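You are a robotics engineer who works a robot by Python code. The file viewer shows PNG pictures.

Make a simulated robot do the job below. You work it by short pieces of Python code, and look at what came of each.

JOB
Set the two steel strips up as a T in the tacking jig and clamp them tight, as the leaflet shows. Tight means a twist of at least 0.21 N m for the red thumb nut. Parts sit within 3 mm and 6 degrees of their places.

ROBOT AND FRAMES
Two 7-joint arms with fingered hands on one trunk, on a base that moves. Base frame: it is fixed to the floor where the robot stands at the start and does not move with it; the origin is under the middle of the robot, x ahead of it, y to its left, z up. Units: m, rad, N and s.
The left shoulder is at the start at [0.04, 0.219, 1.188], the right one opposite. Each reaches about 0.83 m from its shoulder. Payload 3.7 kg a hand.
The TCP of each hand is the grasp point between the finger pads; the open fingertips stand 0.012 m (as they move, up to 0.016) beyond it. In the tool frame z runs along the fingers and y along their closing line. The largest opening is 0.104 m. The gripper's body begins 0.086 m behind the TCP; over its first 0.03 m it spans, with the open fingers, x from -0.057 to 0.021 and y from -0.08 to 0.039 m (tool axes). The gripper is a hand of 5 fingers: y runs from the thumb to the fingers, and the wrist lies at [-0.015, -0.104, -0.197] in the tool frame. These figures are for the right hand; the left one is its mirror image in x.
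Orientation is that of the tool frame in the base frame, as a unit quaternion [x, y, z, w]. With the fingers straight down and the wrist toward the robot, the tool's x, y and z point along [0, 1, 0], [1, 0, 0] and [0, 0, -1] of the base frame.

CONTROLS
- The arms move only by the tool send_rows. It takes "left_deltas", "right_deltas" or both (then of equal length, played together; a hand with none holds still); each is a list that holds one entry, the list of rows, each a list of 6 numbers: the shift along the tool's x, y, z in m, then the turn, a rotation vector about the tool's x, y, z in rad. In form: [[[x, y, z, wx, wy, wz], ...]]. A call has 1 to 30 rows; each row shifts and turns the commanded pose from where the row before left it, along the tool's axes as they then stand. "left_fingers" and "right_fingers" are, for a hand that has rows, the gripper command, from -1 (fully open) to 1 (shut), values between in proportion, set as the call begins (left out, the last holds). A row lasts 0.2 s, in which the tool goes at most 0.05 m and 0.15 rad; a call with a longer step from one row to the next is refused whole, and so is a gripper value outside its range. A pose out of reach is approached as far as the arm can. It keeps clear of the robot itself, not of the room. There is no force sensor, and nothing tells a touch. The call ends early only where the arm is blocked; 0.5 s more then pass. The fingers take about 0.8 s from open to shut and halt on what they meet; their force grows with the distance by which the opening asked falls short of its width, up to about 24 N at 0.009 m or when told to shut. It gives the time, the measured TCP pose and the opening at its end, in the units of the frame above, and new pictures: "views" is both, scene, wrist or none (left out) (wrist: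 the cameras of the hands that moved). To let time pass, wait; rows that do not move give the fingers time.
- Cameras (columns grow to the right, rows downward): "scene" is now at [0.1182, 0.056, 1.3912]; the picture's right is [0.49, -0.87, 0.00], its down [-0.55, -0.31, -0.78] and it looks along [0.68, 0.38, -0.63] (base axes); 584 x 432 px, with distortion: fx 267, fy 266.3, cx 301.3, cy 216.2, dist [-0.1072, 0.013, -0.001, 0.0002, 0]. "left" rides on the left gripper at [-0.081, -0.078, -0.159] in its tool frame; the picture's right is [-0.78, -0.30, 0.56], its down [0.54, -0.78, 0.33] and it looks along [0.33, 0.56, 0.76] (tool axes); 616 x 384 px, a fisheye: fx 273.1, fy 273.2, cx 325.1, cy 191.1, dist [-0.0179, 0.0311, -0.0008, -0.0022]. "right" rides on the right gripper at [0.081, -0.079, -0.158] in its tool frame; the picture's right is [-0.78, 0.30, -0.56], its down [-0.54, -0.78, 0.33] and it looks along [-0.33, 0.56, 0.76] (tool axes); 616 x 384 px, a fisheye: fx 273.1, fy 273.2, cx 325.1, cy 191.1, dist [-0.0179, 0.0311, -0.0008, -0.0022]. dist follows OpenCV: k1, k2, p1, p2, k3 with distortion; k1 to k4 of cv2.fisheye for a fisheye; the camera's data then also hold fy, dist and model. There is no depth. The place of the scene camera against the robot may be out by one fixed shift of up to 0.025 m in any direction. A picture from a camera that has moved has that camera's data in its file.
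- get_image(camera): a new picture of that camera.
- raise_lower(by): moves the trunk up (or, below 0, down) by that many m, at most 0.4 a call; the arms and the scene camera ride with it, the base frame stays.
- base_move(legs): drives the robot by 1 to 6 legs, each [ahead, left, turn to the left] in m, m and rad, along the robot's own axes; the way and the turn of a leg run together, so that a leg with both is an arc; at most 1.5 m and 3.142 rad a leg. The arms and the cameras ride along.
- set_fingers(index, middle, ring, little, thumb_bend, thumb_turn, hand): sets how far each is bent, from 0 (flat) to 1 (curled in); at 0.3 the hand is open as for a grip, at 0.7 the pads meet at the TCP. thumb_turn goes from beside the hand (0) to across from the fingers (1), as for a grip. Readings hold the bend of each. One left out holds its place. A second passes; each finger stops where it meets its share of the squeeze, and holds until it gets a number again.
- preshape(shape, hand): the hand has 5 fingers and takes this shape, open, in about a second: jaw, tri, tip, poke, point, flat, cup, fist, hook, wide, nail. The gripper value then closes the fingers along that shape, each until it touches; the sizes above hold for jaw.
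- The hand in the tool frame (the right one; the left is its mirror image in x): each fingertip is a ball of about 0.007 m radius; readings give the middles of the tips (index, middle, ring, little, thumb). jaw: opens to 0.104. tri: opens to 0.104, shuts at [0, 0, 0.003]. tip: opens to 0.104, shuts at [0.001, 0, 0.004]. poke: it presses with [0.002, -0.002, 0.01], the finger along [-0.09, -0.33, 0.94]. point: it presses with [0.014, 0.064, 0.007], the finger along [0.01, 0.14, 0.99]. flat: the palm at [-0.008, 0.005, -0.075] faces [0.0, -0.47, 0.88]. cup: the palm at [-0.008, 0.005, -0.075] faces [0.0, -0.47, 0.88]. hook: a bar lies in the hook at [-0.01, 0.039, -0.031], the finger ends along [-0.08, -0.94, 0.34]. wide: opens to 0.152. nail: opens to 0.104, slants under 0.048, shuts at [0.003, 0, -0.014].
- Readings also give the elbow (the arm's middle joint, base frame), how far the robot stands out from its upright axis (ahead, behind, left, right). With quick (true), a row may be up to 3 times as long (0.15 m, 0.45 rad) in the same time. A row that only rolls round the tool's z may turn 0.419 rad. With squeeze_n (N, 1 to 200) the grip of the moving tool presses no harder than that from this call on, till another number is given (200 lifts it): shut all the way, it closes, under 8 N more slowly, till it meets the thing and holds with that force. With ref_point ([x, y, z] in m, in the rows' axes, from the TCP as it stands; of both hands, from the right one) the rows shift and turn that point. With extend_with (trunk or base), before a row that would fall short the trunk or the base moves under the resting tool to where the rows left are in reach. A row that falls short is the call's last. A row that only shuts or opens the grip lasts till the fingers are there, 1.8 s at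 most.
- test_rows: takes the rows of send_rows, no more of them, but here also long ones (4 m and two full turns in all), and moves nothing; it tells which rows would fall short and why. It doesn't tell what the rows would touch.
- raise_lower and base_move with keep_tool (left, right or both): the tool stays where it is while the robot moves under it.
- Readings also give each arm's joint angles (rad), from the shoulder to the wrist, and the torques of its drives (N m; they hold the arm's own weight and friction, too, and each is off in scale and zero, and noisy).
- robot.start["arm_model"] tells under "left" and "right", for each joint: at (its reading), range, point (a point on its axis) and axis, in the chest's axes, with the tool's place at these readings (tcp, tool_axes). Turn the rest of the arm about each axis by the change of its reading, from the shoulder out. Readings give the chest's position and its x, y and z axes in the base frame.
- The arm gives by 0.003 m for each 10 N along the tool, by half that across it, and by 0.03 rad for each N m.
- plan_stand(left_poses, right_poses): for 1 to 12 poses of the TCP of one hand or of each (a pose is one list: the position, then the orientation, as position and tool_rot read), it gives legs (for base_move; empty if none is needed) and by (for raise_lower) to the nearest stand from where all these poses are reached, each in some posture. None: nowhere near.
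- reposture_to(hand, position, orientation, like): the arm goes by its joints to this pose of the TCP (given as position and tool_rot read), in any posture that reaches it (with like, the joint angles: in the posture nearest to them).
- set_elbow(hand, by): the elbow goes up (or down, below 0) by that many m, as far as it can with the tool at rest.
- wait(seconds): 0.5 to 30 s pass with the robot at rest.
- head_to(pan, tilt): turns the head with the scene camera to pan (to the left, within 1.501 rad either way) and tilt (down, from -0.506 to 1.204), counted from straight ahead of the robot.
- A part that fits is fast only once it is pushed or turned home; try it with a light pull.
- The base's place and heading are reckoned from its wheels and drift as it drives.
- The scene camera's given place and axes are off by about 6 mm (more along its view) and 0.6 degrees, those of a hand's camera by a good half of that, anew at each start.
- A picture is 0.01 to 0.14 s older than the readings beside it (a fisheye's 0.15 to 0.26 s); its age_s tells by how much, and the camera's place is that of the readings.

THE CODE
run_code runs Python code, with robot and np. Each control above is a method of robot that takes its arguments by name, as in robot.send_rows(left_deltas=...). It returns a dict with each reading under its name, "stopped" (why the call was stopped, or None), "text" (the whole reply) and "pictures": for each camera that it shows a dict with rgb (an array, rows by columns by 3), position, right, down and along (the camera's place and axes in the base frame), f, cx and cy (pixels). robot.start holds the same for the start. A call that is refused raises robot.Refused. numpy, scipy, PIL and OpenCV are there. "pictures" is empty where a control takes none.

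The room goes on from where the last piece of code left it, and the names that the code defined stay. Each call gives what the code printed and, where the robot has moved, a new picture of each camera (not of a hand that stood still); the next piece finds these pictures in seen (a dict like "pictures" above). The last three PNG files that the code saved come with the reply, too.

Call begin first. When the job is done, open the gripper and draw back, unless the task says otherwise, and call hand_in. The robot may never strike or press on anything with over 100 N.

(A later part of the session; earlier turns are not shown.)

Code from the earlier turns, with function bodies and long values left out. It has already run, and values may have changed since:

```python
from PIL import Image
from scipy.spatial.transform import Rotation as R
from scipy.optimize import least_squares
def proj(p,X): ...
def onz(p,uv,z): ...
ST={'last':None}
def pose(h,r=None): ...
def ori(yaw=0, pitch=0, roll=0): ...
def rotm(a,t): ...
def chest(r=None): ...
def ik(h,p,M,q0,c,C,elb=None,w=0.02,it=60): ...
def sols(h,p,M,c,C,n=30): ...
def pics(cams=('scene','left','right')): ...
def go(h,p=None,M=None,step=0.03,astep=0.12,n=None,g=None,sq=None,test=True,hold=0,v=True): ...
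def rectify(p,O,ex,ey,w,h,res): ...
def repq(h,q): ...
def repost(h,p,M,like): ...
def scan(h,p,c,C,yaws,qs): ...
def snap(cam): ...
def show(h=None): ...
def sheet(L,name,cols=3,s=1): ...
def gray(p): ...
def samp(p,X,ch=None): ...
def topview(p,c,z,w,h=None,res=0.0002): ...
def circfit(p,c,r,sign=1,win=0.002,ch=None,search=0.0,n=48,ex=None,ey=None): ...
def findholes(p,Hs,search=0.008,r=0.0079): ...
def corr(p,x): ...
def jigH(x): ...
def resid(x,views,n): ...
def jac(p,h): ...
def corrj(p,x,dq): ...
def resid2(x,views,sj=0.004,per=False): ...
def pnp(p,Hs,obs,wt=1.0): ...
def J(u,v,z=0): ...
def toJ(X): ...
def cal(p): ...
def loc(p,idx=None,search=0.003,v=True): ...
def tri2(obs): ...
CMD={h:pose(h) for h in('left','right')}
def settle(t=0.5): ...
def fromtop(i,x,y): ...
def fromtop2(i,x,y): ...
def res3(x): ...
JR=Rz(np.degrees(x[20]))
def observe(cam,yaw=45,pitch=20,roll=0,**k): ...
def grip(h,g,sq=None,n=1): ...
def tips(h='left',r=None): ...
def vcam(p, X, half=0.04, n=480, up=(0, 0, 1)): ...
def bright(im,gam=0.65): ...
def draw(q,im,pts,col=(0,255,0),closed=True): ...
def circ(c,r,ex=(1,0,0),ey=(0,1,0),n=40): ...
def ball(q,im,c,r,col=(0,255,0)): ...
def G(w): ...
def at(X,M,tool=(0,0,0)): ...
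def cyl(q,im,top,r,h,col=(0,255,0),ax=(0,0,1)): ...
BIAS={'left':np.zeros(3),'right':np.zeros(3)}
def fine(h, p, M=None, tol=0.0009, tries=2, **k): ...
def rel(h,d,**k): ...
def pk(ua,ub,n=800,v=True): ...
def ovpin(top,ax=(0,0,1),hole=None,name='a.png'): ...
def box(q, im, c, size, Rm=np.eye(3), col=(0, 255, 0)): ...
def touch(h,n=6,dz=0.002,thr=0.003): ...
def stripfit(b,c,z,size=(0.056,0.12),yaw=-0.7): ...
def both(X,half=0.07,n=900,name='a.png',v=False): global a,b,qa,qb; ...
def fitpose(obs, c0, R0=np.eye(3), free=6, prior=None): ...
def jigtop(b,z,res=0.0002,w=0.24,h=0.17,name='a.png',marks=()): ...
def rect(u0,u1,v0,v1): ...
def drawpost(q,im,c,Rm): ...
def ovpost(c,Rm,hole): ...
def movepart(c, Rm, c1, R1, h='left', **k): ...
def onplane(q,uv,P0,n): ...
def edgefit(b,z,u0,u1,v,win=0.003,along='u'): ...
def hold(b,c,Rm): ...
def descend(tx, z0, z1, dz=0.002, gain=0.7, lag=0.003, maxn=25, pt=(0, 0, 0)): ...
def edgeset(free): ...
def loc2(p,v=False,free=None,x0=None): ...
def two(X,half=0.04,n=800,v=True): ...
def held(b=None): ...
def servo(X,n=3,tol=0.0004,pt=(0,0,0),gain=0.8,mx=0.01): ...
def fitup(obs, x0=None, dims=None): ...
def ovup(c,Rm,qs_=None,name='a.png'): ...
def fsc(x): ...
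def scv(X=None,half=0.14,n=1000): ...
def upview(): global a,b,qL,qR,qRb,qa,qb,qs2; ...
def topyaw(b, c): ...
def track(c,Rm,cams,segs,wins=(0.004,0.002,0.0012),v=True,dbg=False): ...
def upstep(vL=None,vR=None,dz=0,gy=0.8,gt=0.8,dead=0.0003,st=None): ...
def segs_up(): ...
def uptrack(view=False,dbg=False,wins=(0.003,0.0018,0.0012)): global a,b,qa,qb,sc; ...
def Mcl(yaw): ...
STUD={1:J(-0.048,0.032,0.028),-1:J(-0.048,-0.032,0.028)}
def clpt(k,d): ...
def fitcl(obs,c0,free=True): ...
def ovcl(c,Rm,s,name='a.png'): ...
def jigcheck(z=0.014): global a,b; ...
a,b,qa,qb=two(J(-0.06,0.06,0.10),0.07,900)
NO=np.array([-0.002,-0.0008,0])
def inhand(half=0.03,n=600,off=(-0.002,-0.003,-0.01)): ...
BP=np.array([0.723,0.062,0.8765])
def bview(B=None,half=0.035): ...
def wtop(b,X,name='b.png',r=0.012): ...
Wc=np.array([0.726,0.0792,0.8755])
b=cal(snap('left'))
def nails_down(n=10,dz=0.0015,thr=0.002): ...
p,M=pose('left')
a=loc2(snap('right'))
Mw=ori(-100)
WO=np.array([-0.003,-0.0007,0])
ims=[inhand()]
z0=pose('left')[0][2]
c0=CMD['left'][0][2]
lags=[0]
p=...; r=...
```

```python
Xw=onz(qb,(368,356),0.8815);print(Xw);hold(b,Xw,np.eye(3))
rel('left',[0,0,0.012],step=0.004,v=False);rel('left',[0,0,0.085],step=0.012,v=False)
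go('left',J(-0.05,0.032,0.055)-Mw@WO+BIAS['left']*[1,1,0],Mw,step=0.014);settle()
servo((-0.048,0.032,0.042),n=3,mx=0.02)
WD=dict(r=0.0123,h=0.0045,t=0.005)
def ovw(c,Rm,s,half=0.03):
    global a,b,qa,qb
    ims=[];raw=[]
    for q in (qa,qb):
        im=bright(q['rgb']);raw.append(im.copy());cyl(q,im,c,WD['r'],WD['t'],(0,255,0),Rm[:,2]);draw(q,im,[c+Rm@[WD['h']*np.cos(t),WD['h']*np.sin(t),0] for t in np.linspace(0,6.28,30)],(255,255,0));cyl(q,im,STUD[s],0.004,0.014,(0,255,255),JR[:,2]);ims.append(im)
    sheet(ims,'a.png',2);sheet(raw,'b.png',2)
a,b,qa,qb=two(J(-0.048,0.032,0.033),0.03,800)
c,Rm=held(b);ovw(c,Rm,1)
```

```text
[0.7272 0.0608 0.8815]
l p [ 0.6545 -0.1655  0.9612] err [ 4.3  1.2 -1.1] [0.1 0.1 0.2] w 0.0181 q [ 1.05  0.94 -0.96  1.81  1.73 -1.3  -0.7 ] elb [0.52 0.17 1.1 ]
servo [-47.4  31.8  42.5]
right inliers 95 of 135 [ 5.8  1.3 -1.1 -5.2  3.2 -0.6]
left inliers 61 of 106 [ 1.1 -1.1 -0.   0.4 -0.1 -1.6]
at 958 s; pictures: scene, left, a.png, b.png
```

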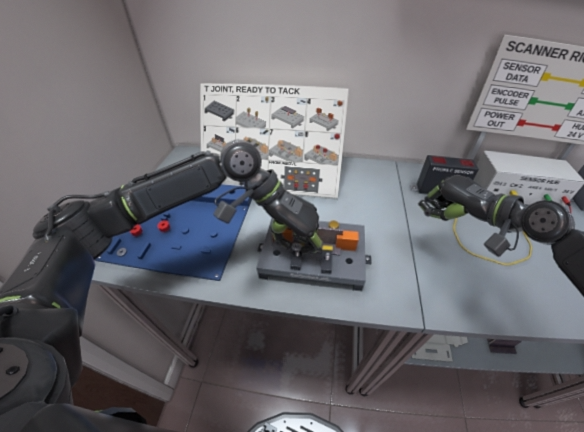

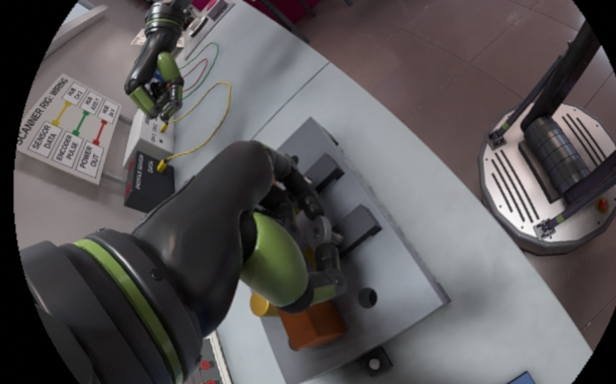

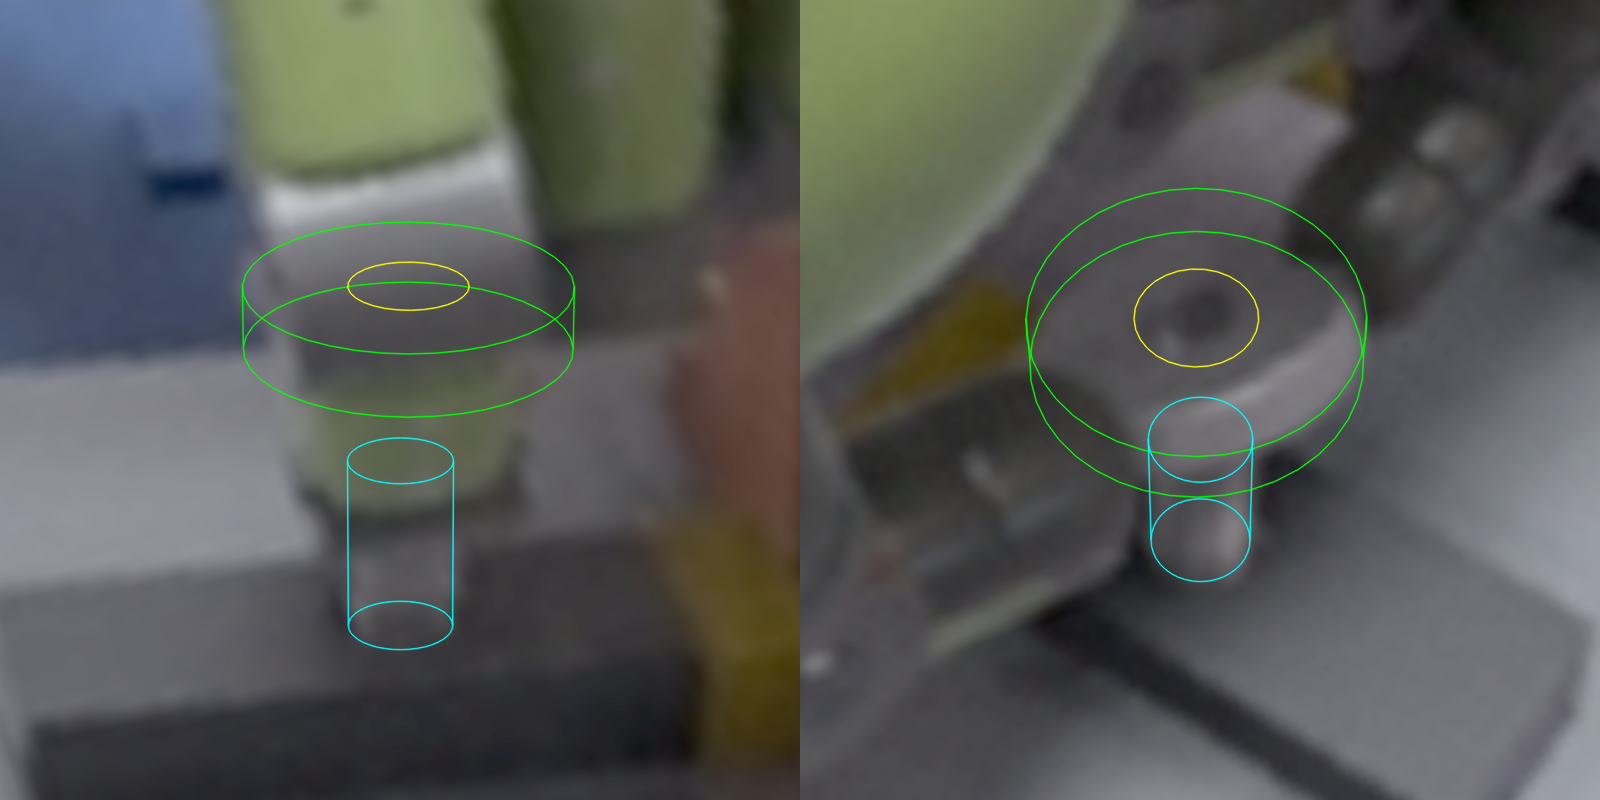

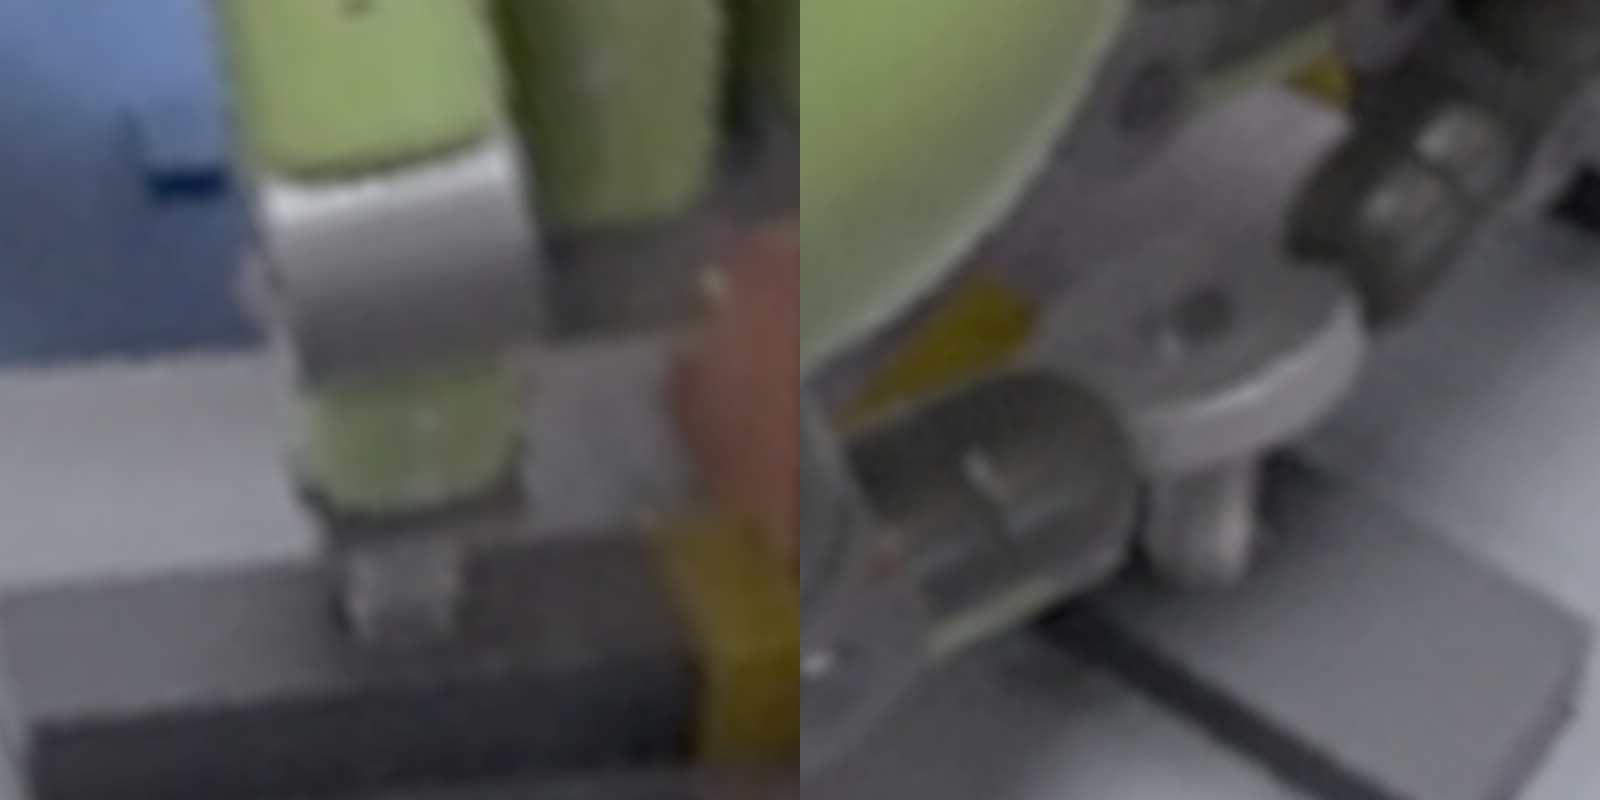

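```python
def fitring(obs,c0,n0=(0,0,1),extra=None,prior=0.0):
    # obs: (cam,uv,radius,depth below top)
    an=np.linspace(0,2*np.pi,721)
    def mk(x):
        Rm=R.from_rotvec([x[3],x[4],0]).as_matrix();return x[:3],Rm
    def f(x):
        c,Rm=mk(x);r=[]
        for q,uv,rad,d in obs:
            if rad==0: r+=list(proj(q,c-Rm[:,2]*d)-np.array(uv));continue
            P=proj(q,c+np.c_[rad*np.cos(an),rad*np.sin(an),-d*np.ones_like(an)]@Rm.T)
            if uv[1] is None: r.append((P[:,0].min() if uv[2]<0 else P[:,0].max())-uv[0]);continue
            D=P-np.array(uv);k=np.hypot(*D.T)[:-1].argmin();t=P[k+1]-P[k];t/=np.linalg.norm(t);r.append(D[k,0]*t[1]-D[k,1]*t[0])
        return np.r_[r,(x[:3]-c0)*prior]
    n0=np.array(n0,float);s=least_squares(f,np.r_[c0,-n0[1],n0[0]],x_scale=[1e-3]*3+[0.05]*2,loss='soft_l1',f_scale=3,diff_step=None);c,Rm=mk(s.x)
    print('J',np.round(toJ(c)*1000,1),'normal',np.round(Rm[:,2],2),'tilt %.1f'%np.degrees(np.arccos(Rm[2,2])),np.round(s.fun,0))
    return c,Rm
ro=WD['r']
obs=[(qb,(x-800,y),ro,0) for x,y in[(1160,413),(1230,396),(1290,356),(1338,305),(1036,345),(1275,238)]]+[(qb,(x-800,y),ro,0.005) for x,y in[(1170,474),(1250,455),(1325,402),(1361,350)]]+[(qb,(394,320),0,0),(qa,(243,None,-1),ro,0.002)]
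c1,R1=fitring(obs,c,(0.3,0,1),prior=1500)
ovw(c1,R1,1)
```

```text
J [-47.6  33.3  43.4] normal [ 0.5  -0.14  0.86] tilt 31.0 [-0.  6.  0. -2. -0. -4. -2.  3. -4. -7. -9.  4.  2. -0.  2.  1.]
at 958 s; pictures: a.png, b.png
```

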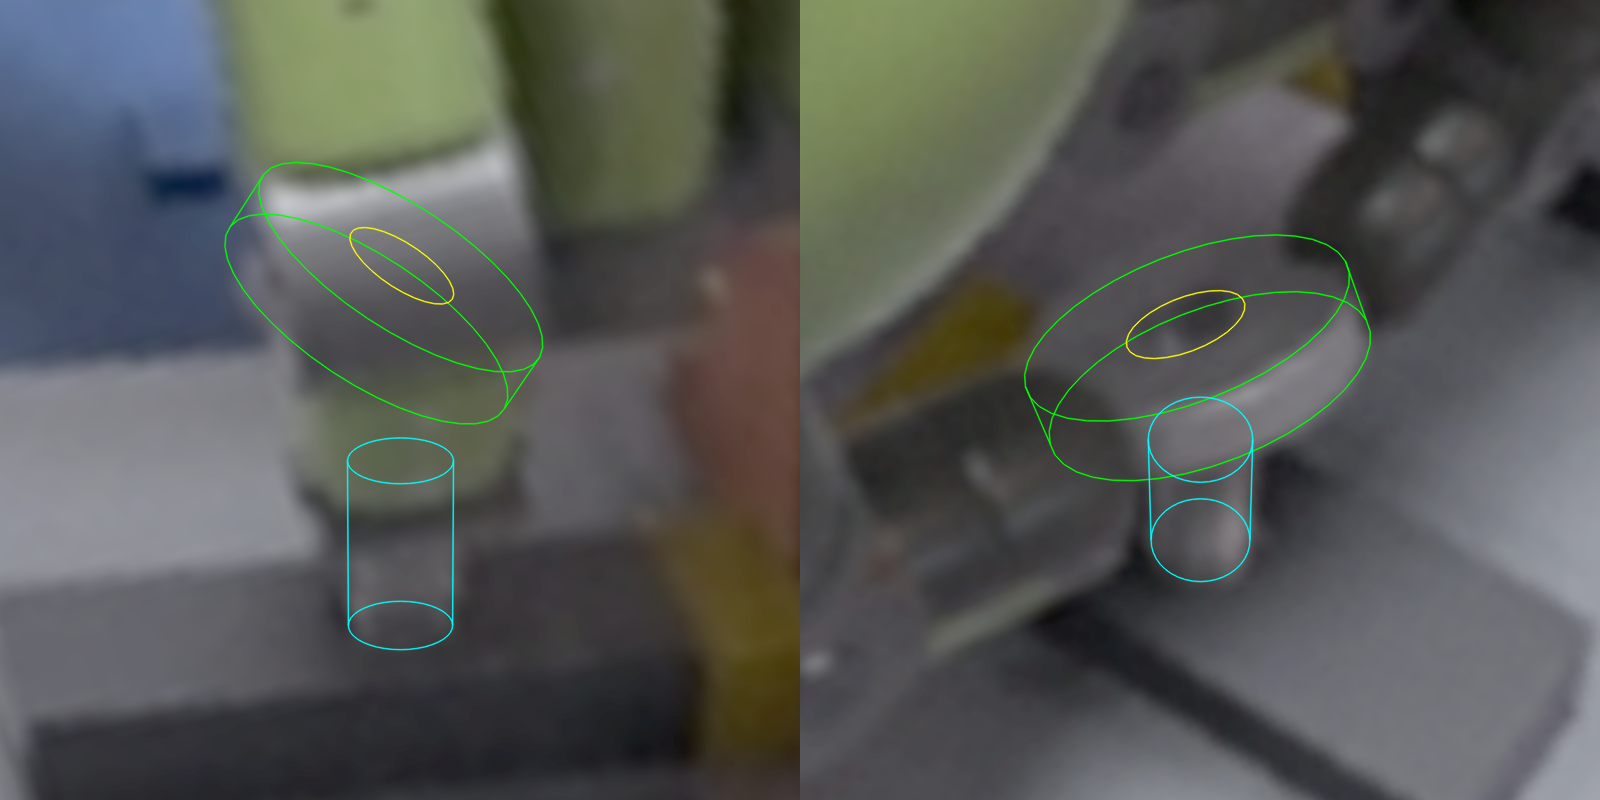

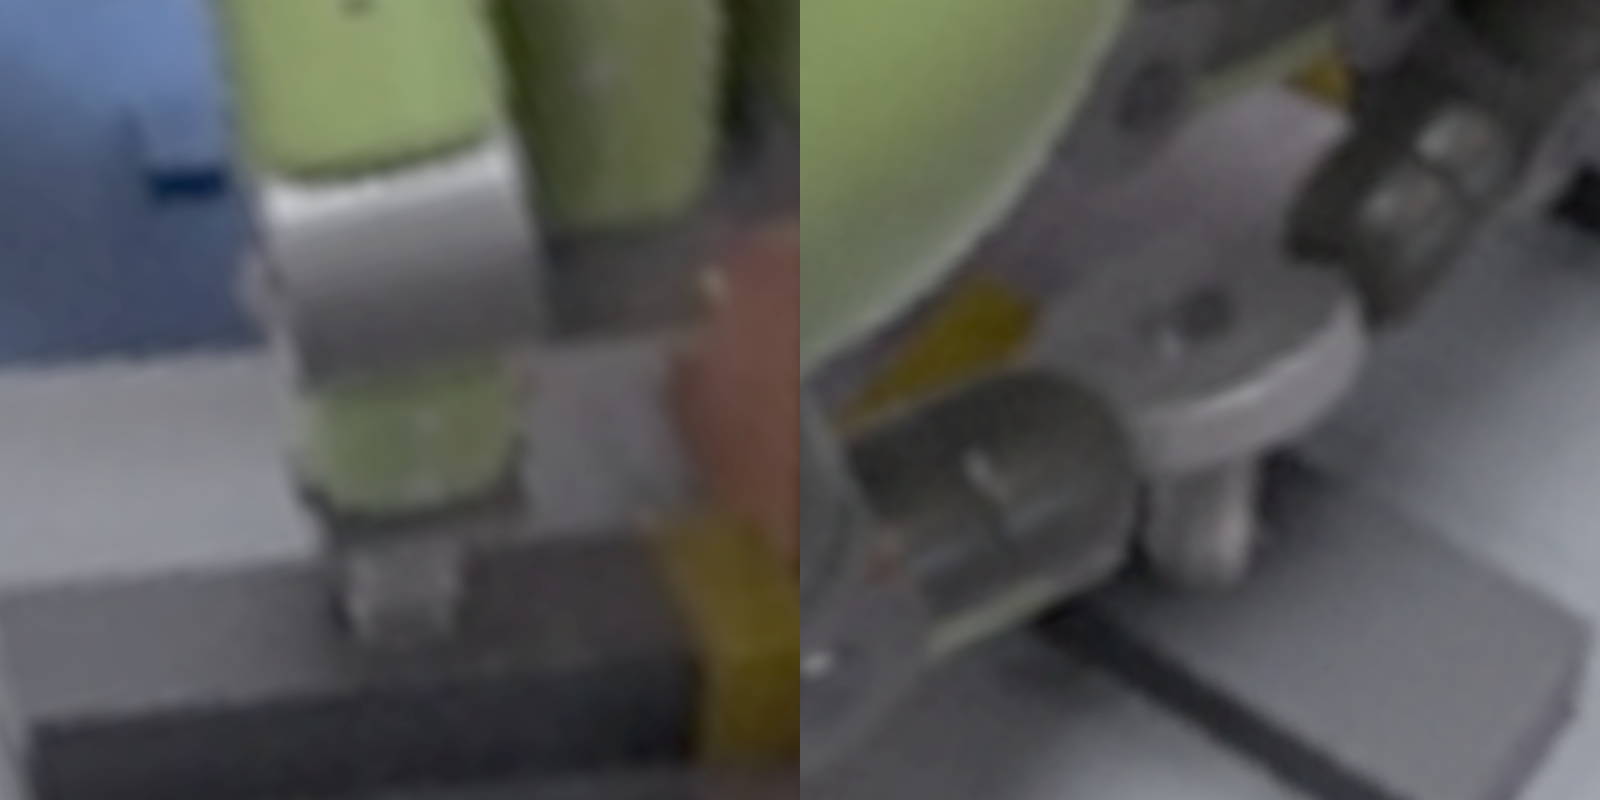

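```python
n=R1[:,2];ax=np.cross([0,0,1],n);ax/=np.linalg.norm(ax);R1=R.from_rotvec(ax*np.radians(29)).as_matrix()
c1=c1+(c1-b['position'])/np.linalg.norm(c1-b['position'])*0.001
hold(b,c1,R1)
ok=movepart(c1,R1,J(-0.048,0.032,0.048),np.eye(3),step=0.004,astep=0.05);settle()
if ok: servo((-0.048,0.032,0.040),n=3)
a,b,qa,qb=two(J(-0.048,0.032,0.033),0.03,800)
c,Rm=held(b);print(Rm[:,2]);ovw(c,Rm,1)
```

```text
l p [ 0.6577 -0.1683  0.9381] err [ 3.   0.  -2.1] [ 0.1 -0.   0.2] w 0.0172 q [ 0.81  1.13 -0.94  2.16  1.28 -0.84 -0.71] elb [0.47 0.22 1.09]
servo [-48.   32.   40.2]
right inliers 81 of 120 [ 5.8  1.4 -1.1 -5.8  3.3  0.5]
left inliers 79 of 104 [-0.9  0.5  0.1 -0.1 -0.8  0.8]
[-0.005  -0.0049  1.    ]
at 963 s; pictures: scene, left, a.png, b.png
```

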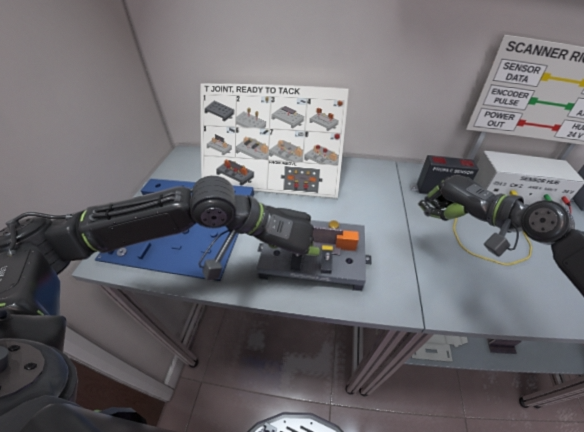

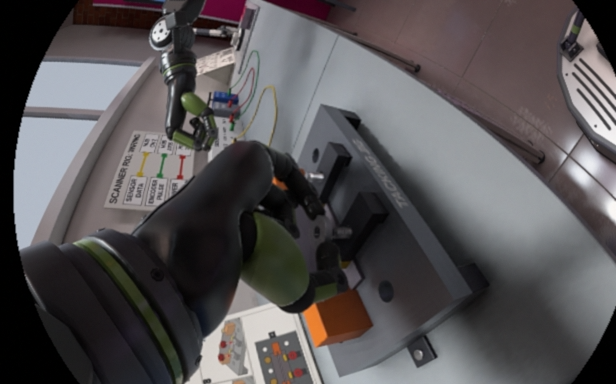

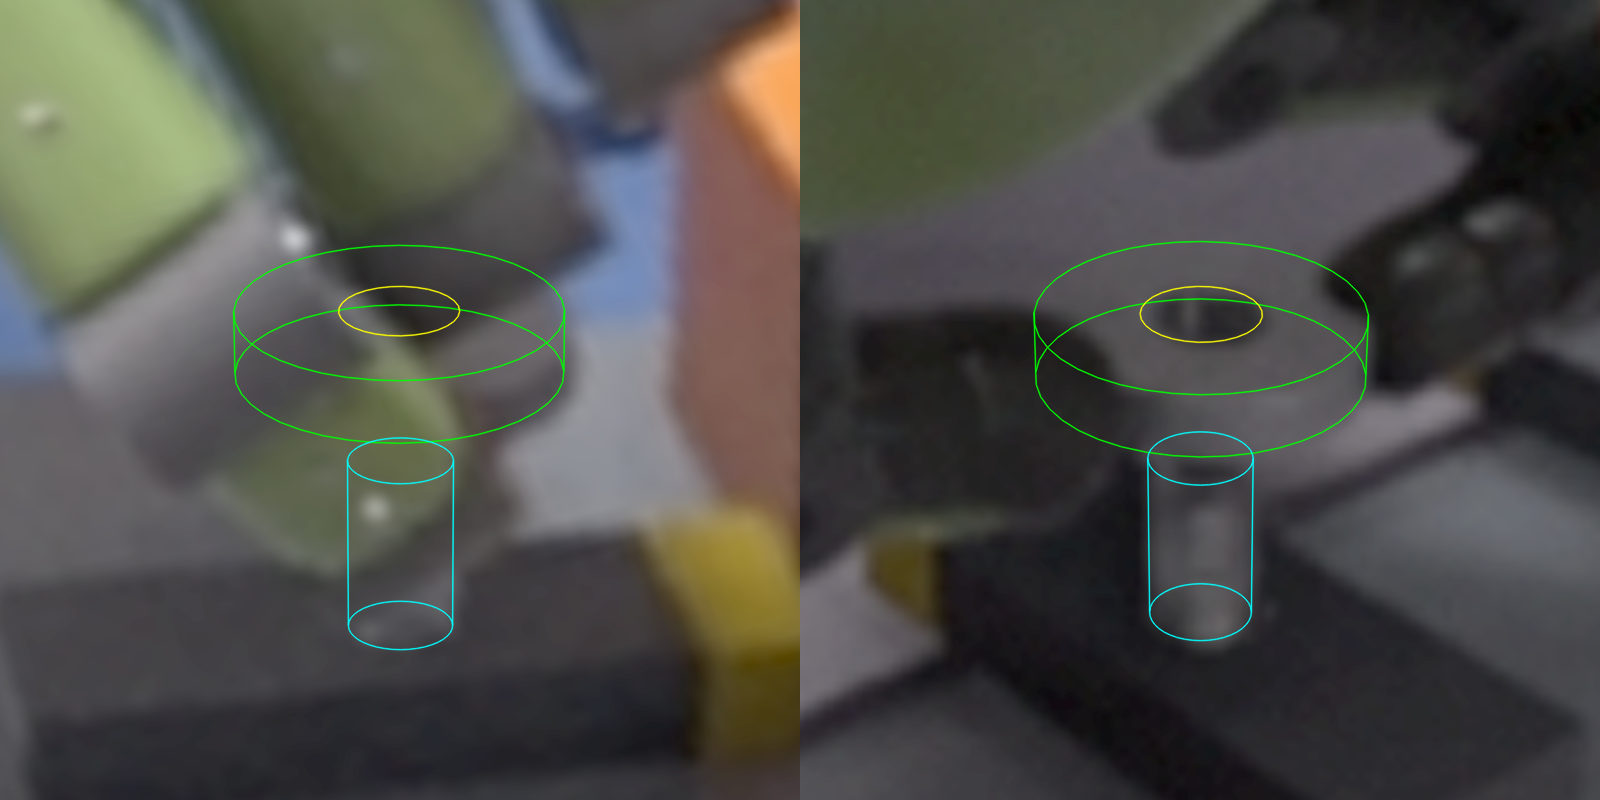

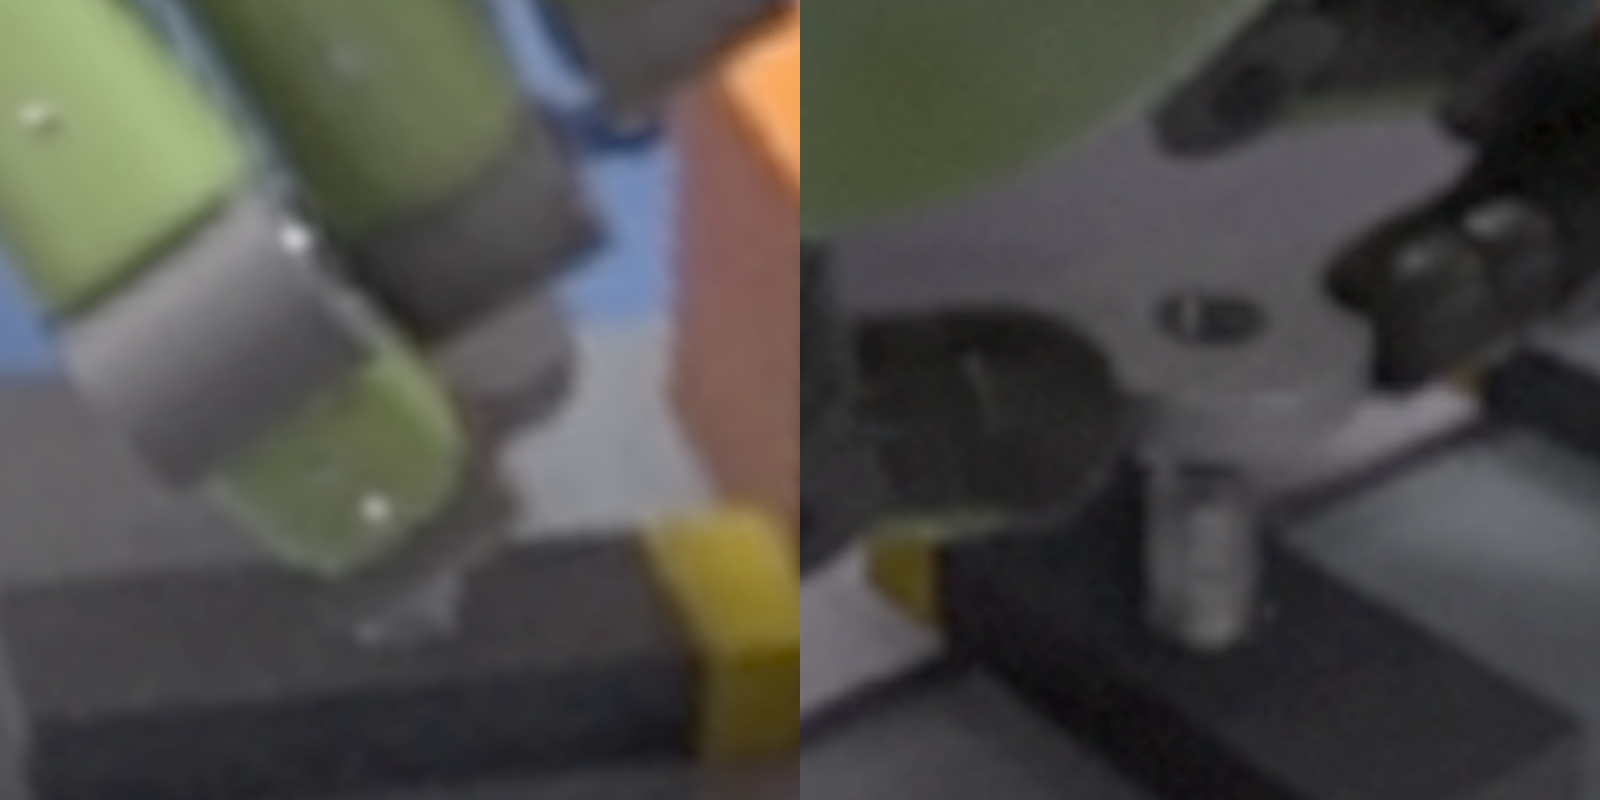

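```python
WD=dict(r=0.0121,h=0.0042,t=0.005)
c1=c+JR@np.array([0.0007,-0.00145,-0.0012]);hold(b,c1,np.eye(3))
servo((-0.048,0.032,0.0365),n=3);servo((-0.048,0.032,0.0345),n=3)
a,b,qa,qb=two(J(-0.048,0.032,0.030),0.03,800)
c,Rm=held(b);print(toJ(c)*1000);ovw(c,Rm,1)
```

```text
servo [-47.6  31.8  36.3]
servo [-48.5  32.   35.2]
right inliers 82 of 120 [ 5.9  1.5 -1.  -5.2  3.   0.4]
left inliers 88 of 114 [ 0.2  0.1 -1.2 -0.2 -0.7  0.5]
[-48.4592  31.9582  35.1164]
at 969 s; pictures: scene, left, a.png, b.png
```

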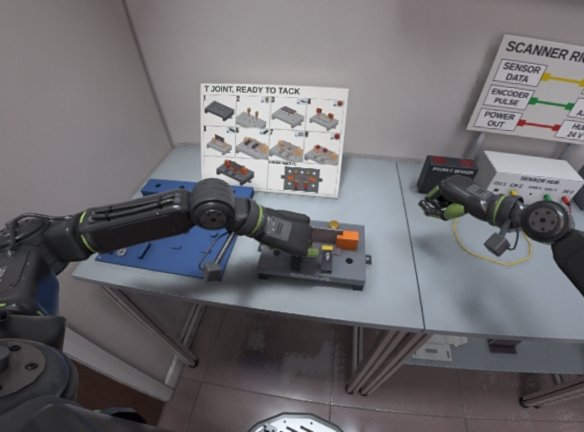

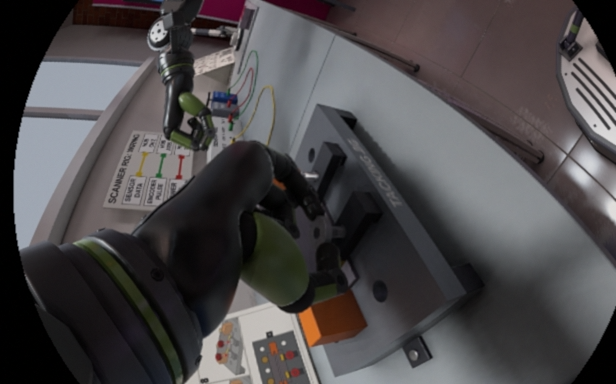

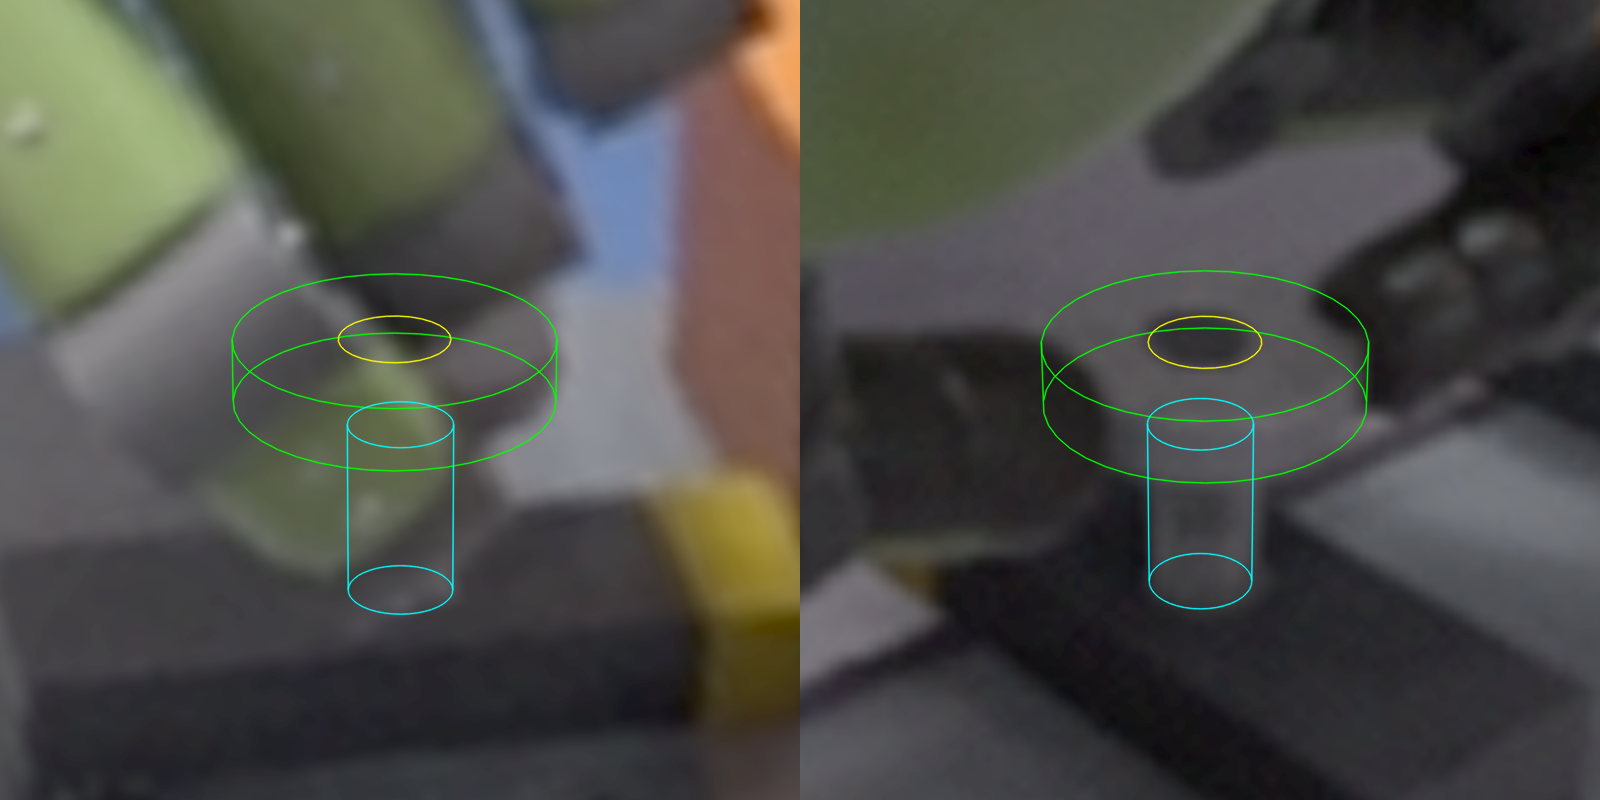

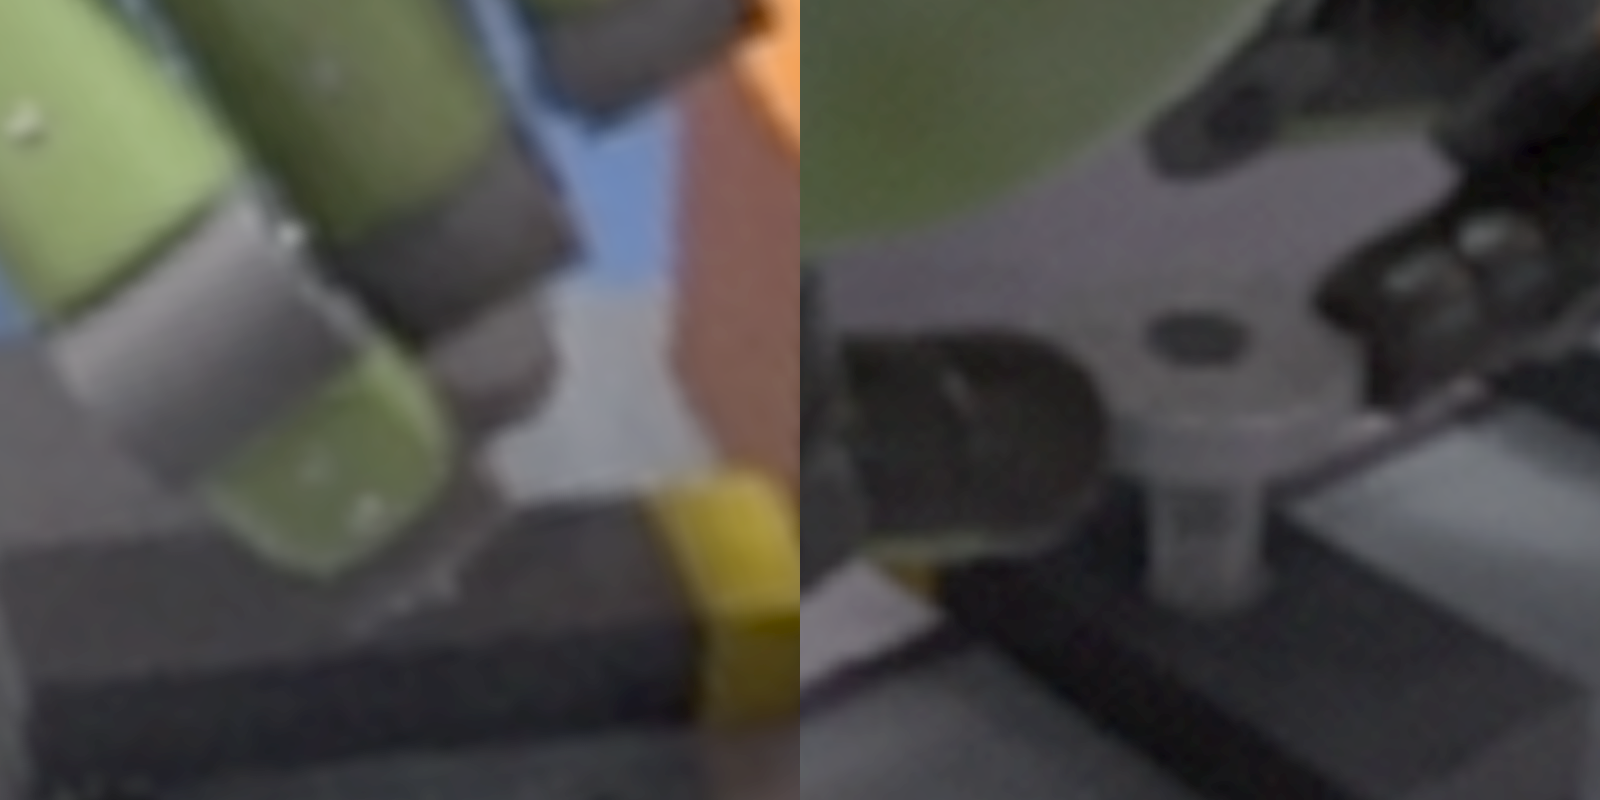

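```python
c1=c+JR@np.array([0.0003,0.0008,0.0]);hold(b,c1,np.eye(3))
ok=descend((-0.048,0.032),0.0325,0.0285,dz=0.001,lag=0.002)
a,b,qa,qb=two(J(-0.048,0.032,0.027),0.03,800)
c,Rm=held(b);print(toJ(c)*1000,ST['last']['left_grip_width']);ovw(c,Rm,1)
```

```text
[-48.1  32.8  35.1] lag 0.0 yaw 0.5
[-47.8  31.8  33.8] lag -0.9 yaw 0.5
[-47.5  32.2  32.9] lag -0.7 yaw 0.5
[-48.3  32.2  31.9] lag -0.8 yaw 0.5
[-47.7  31.3  31.4] lag -0.2 yaw 0.5
[-47.5  32.4  30. ] lag -0.7 yaw 0.6
[-48.5  32.3  29.1] lag -0.6 yaw 0.4
[-48.5  32.4  27.8] lag -0.8 yaw 0.5
[-48.5  32.4  28. ] lag -0.5 yaw 0.5
right inliers 71 of 118 [ 5.6  1.5 -0.8 -5.6  3.3  1.1]
left inliers 82 of 109 [-0.4  0.6 -0.7 -1.  -1.1  0.4]
[-48.4381  32.4692  27.9505] 0.0172
at 977 s; pictures: scene, left, a.png, b.png
```

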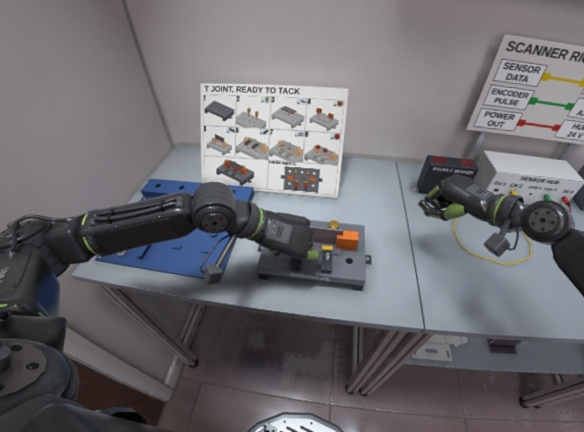

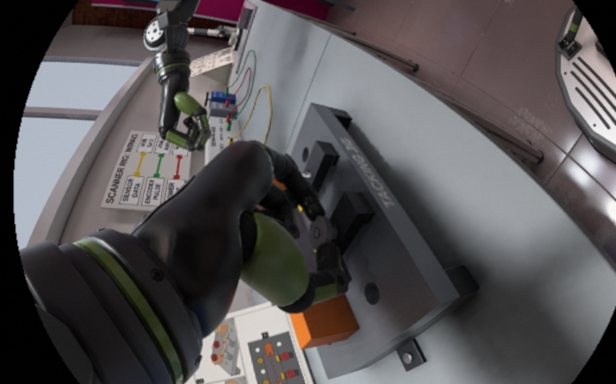

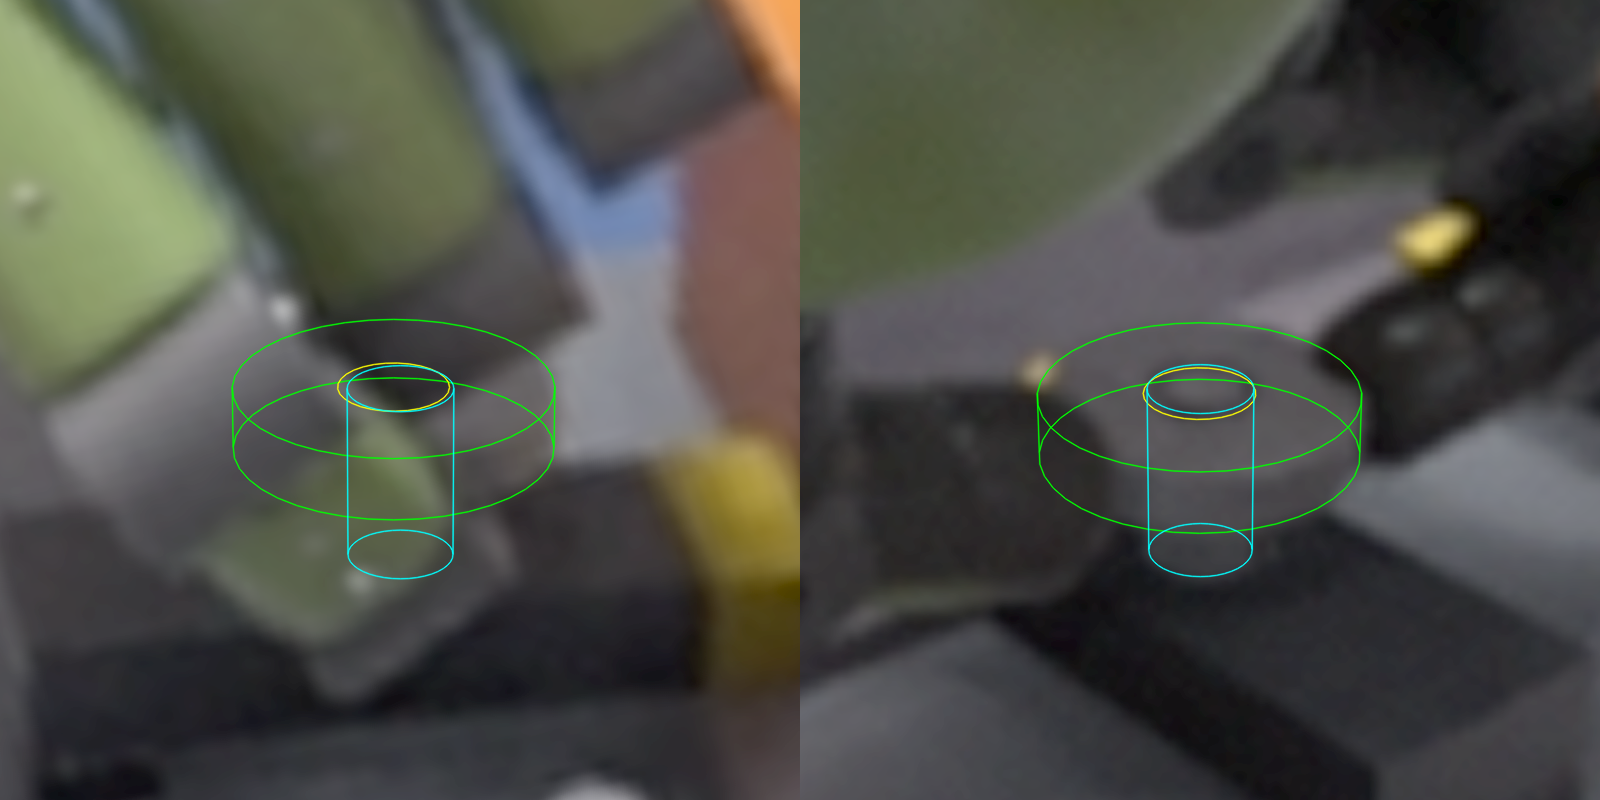

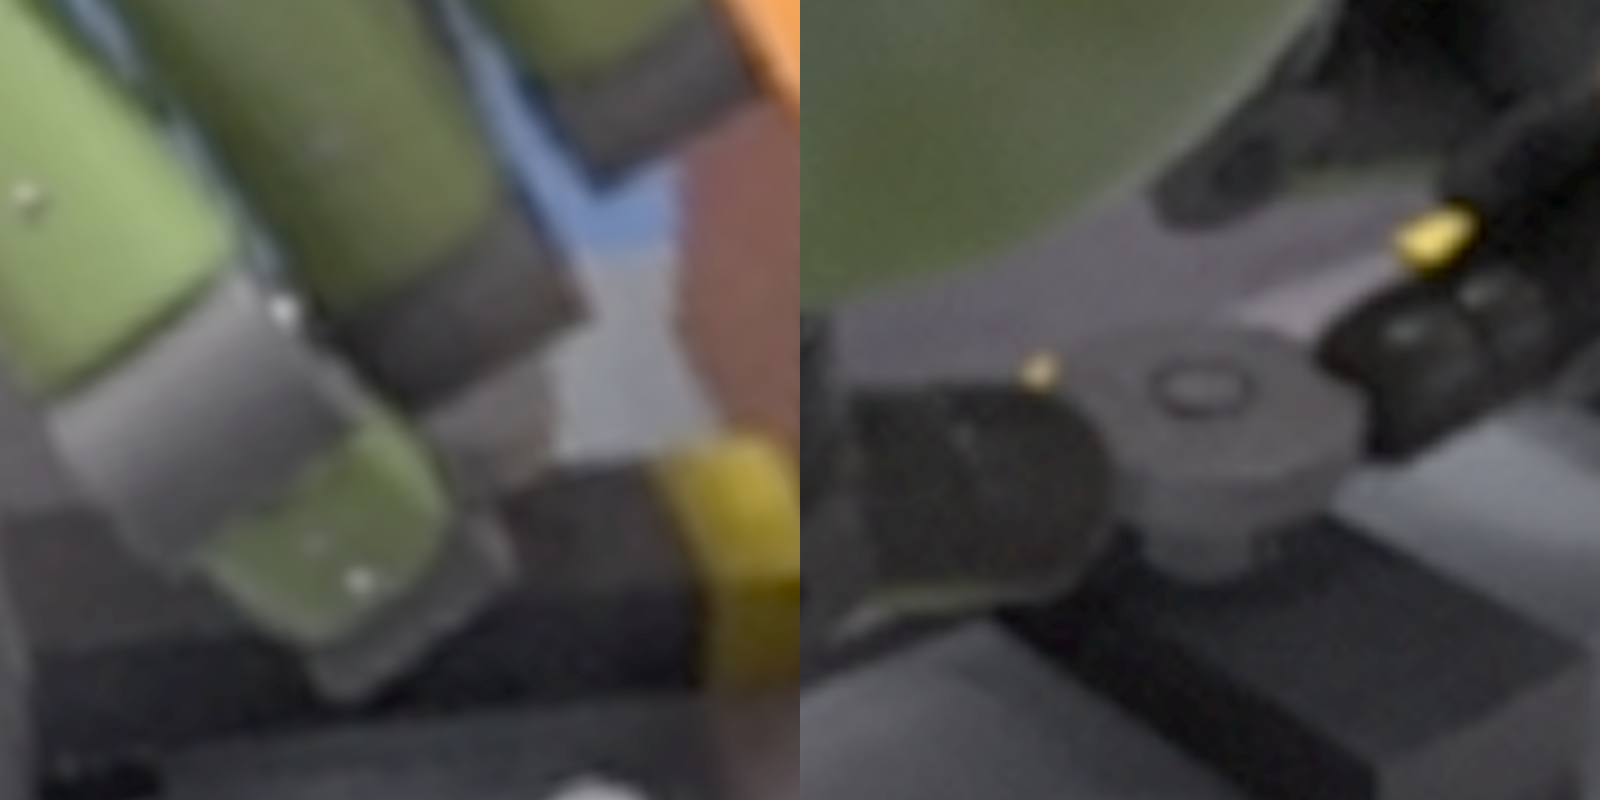

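```python
ok=descend((-0.048,0.032),0.018,0.0212,dz=0.0017,lag=0.002)
grip('left',G(0.03));settle()
a,b,qa,qb=two(J(-0.048,0.032,0.022),0.03,800)
ovw(J(-0.048,0.032,0.019),np.eye(3),1)
rel('left',[0,0,0.03],step=0.006,v=False);rel('left',[0,0,0.04],v=False);settle()
a=loc2(snap('right'));Image.fromarray(bright(vcam(a,J(-0.04,0,0.02),0.06,900)['rgb'])).save('b.png')
```

```text
[-48.4  32.5  28. ] lag 0.0 yaw 0.5
[-48.1  31.5  26.6] lag 0.3 yaw 0.5
[-47.8  31.6  24.3] lag -0.3 yaw 0.5
[-48.5  32.2  23.1] lag 0.2 yaw 0.5
[-48.4  32.3  22.3] lag 1.1 yaw 0.5
right inliers 80 of 125 [ 5.5  1.3 -0.9 -5.4  3.7 -0.7]
left inliers 69 of 98 [-0.4 -0.7 -0.2 -0.3 -2.  -0.2]
at 985 s; pictures: scene, left, a.png, b.png
```

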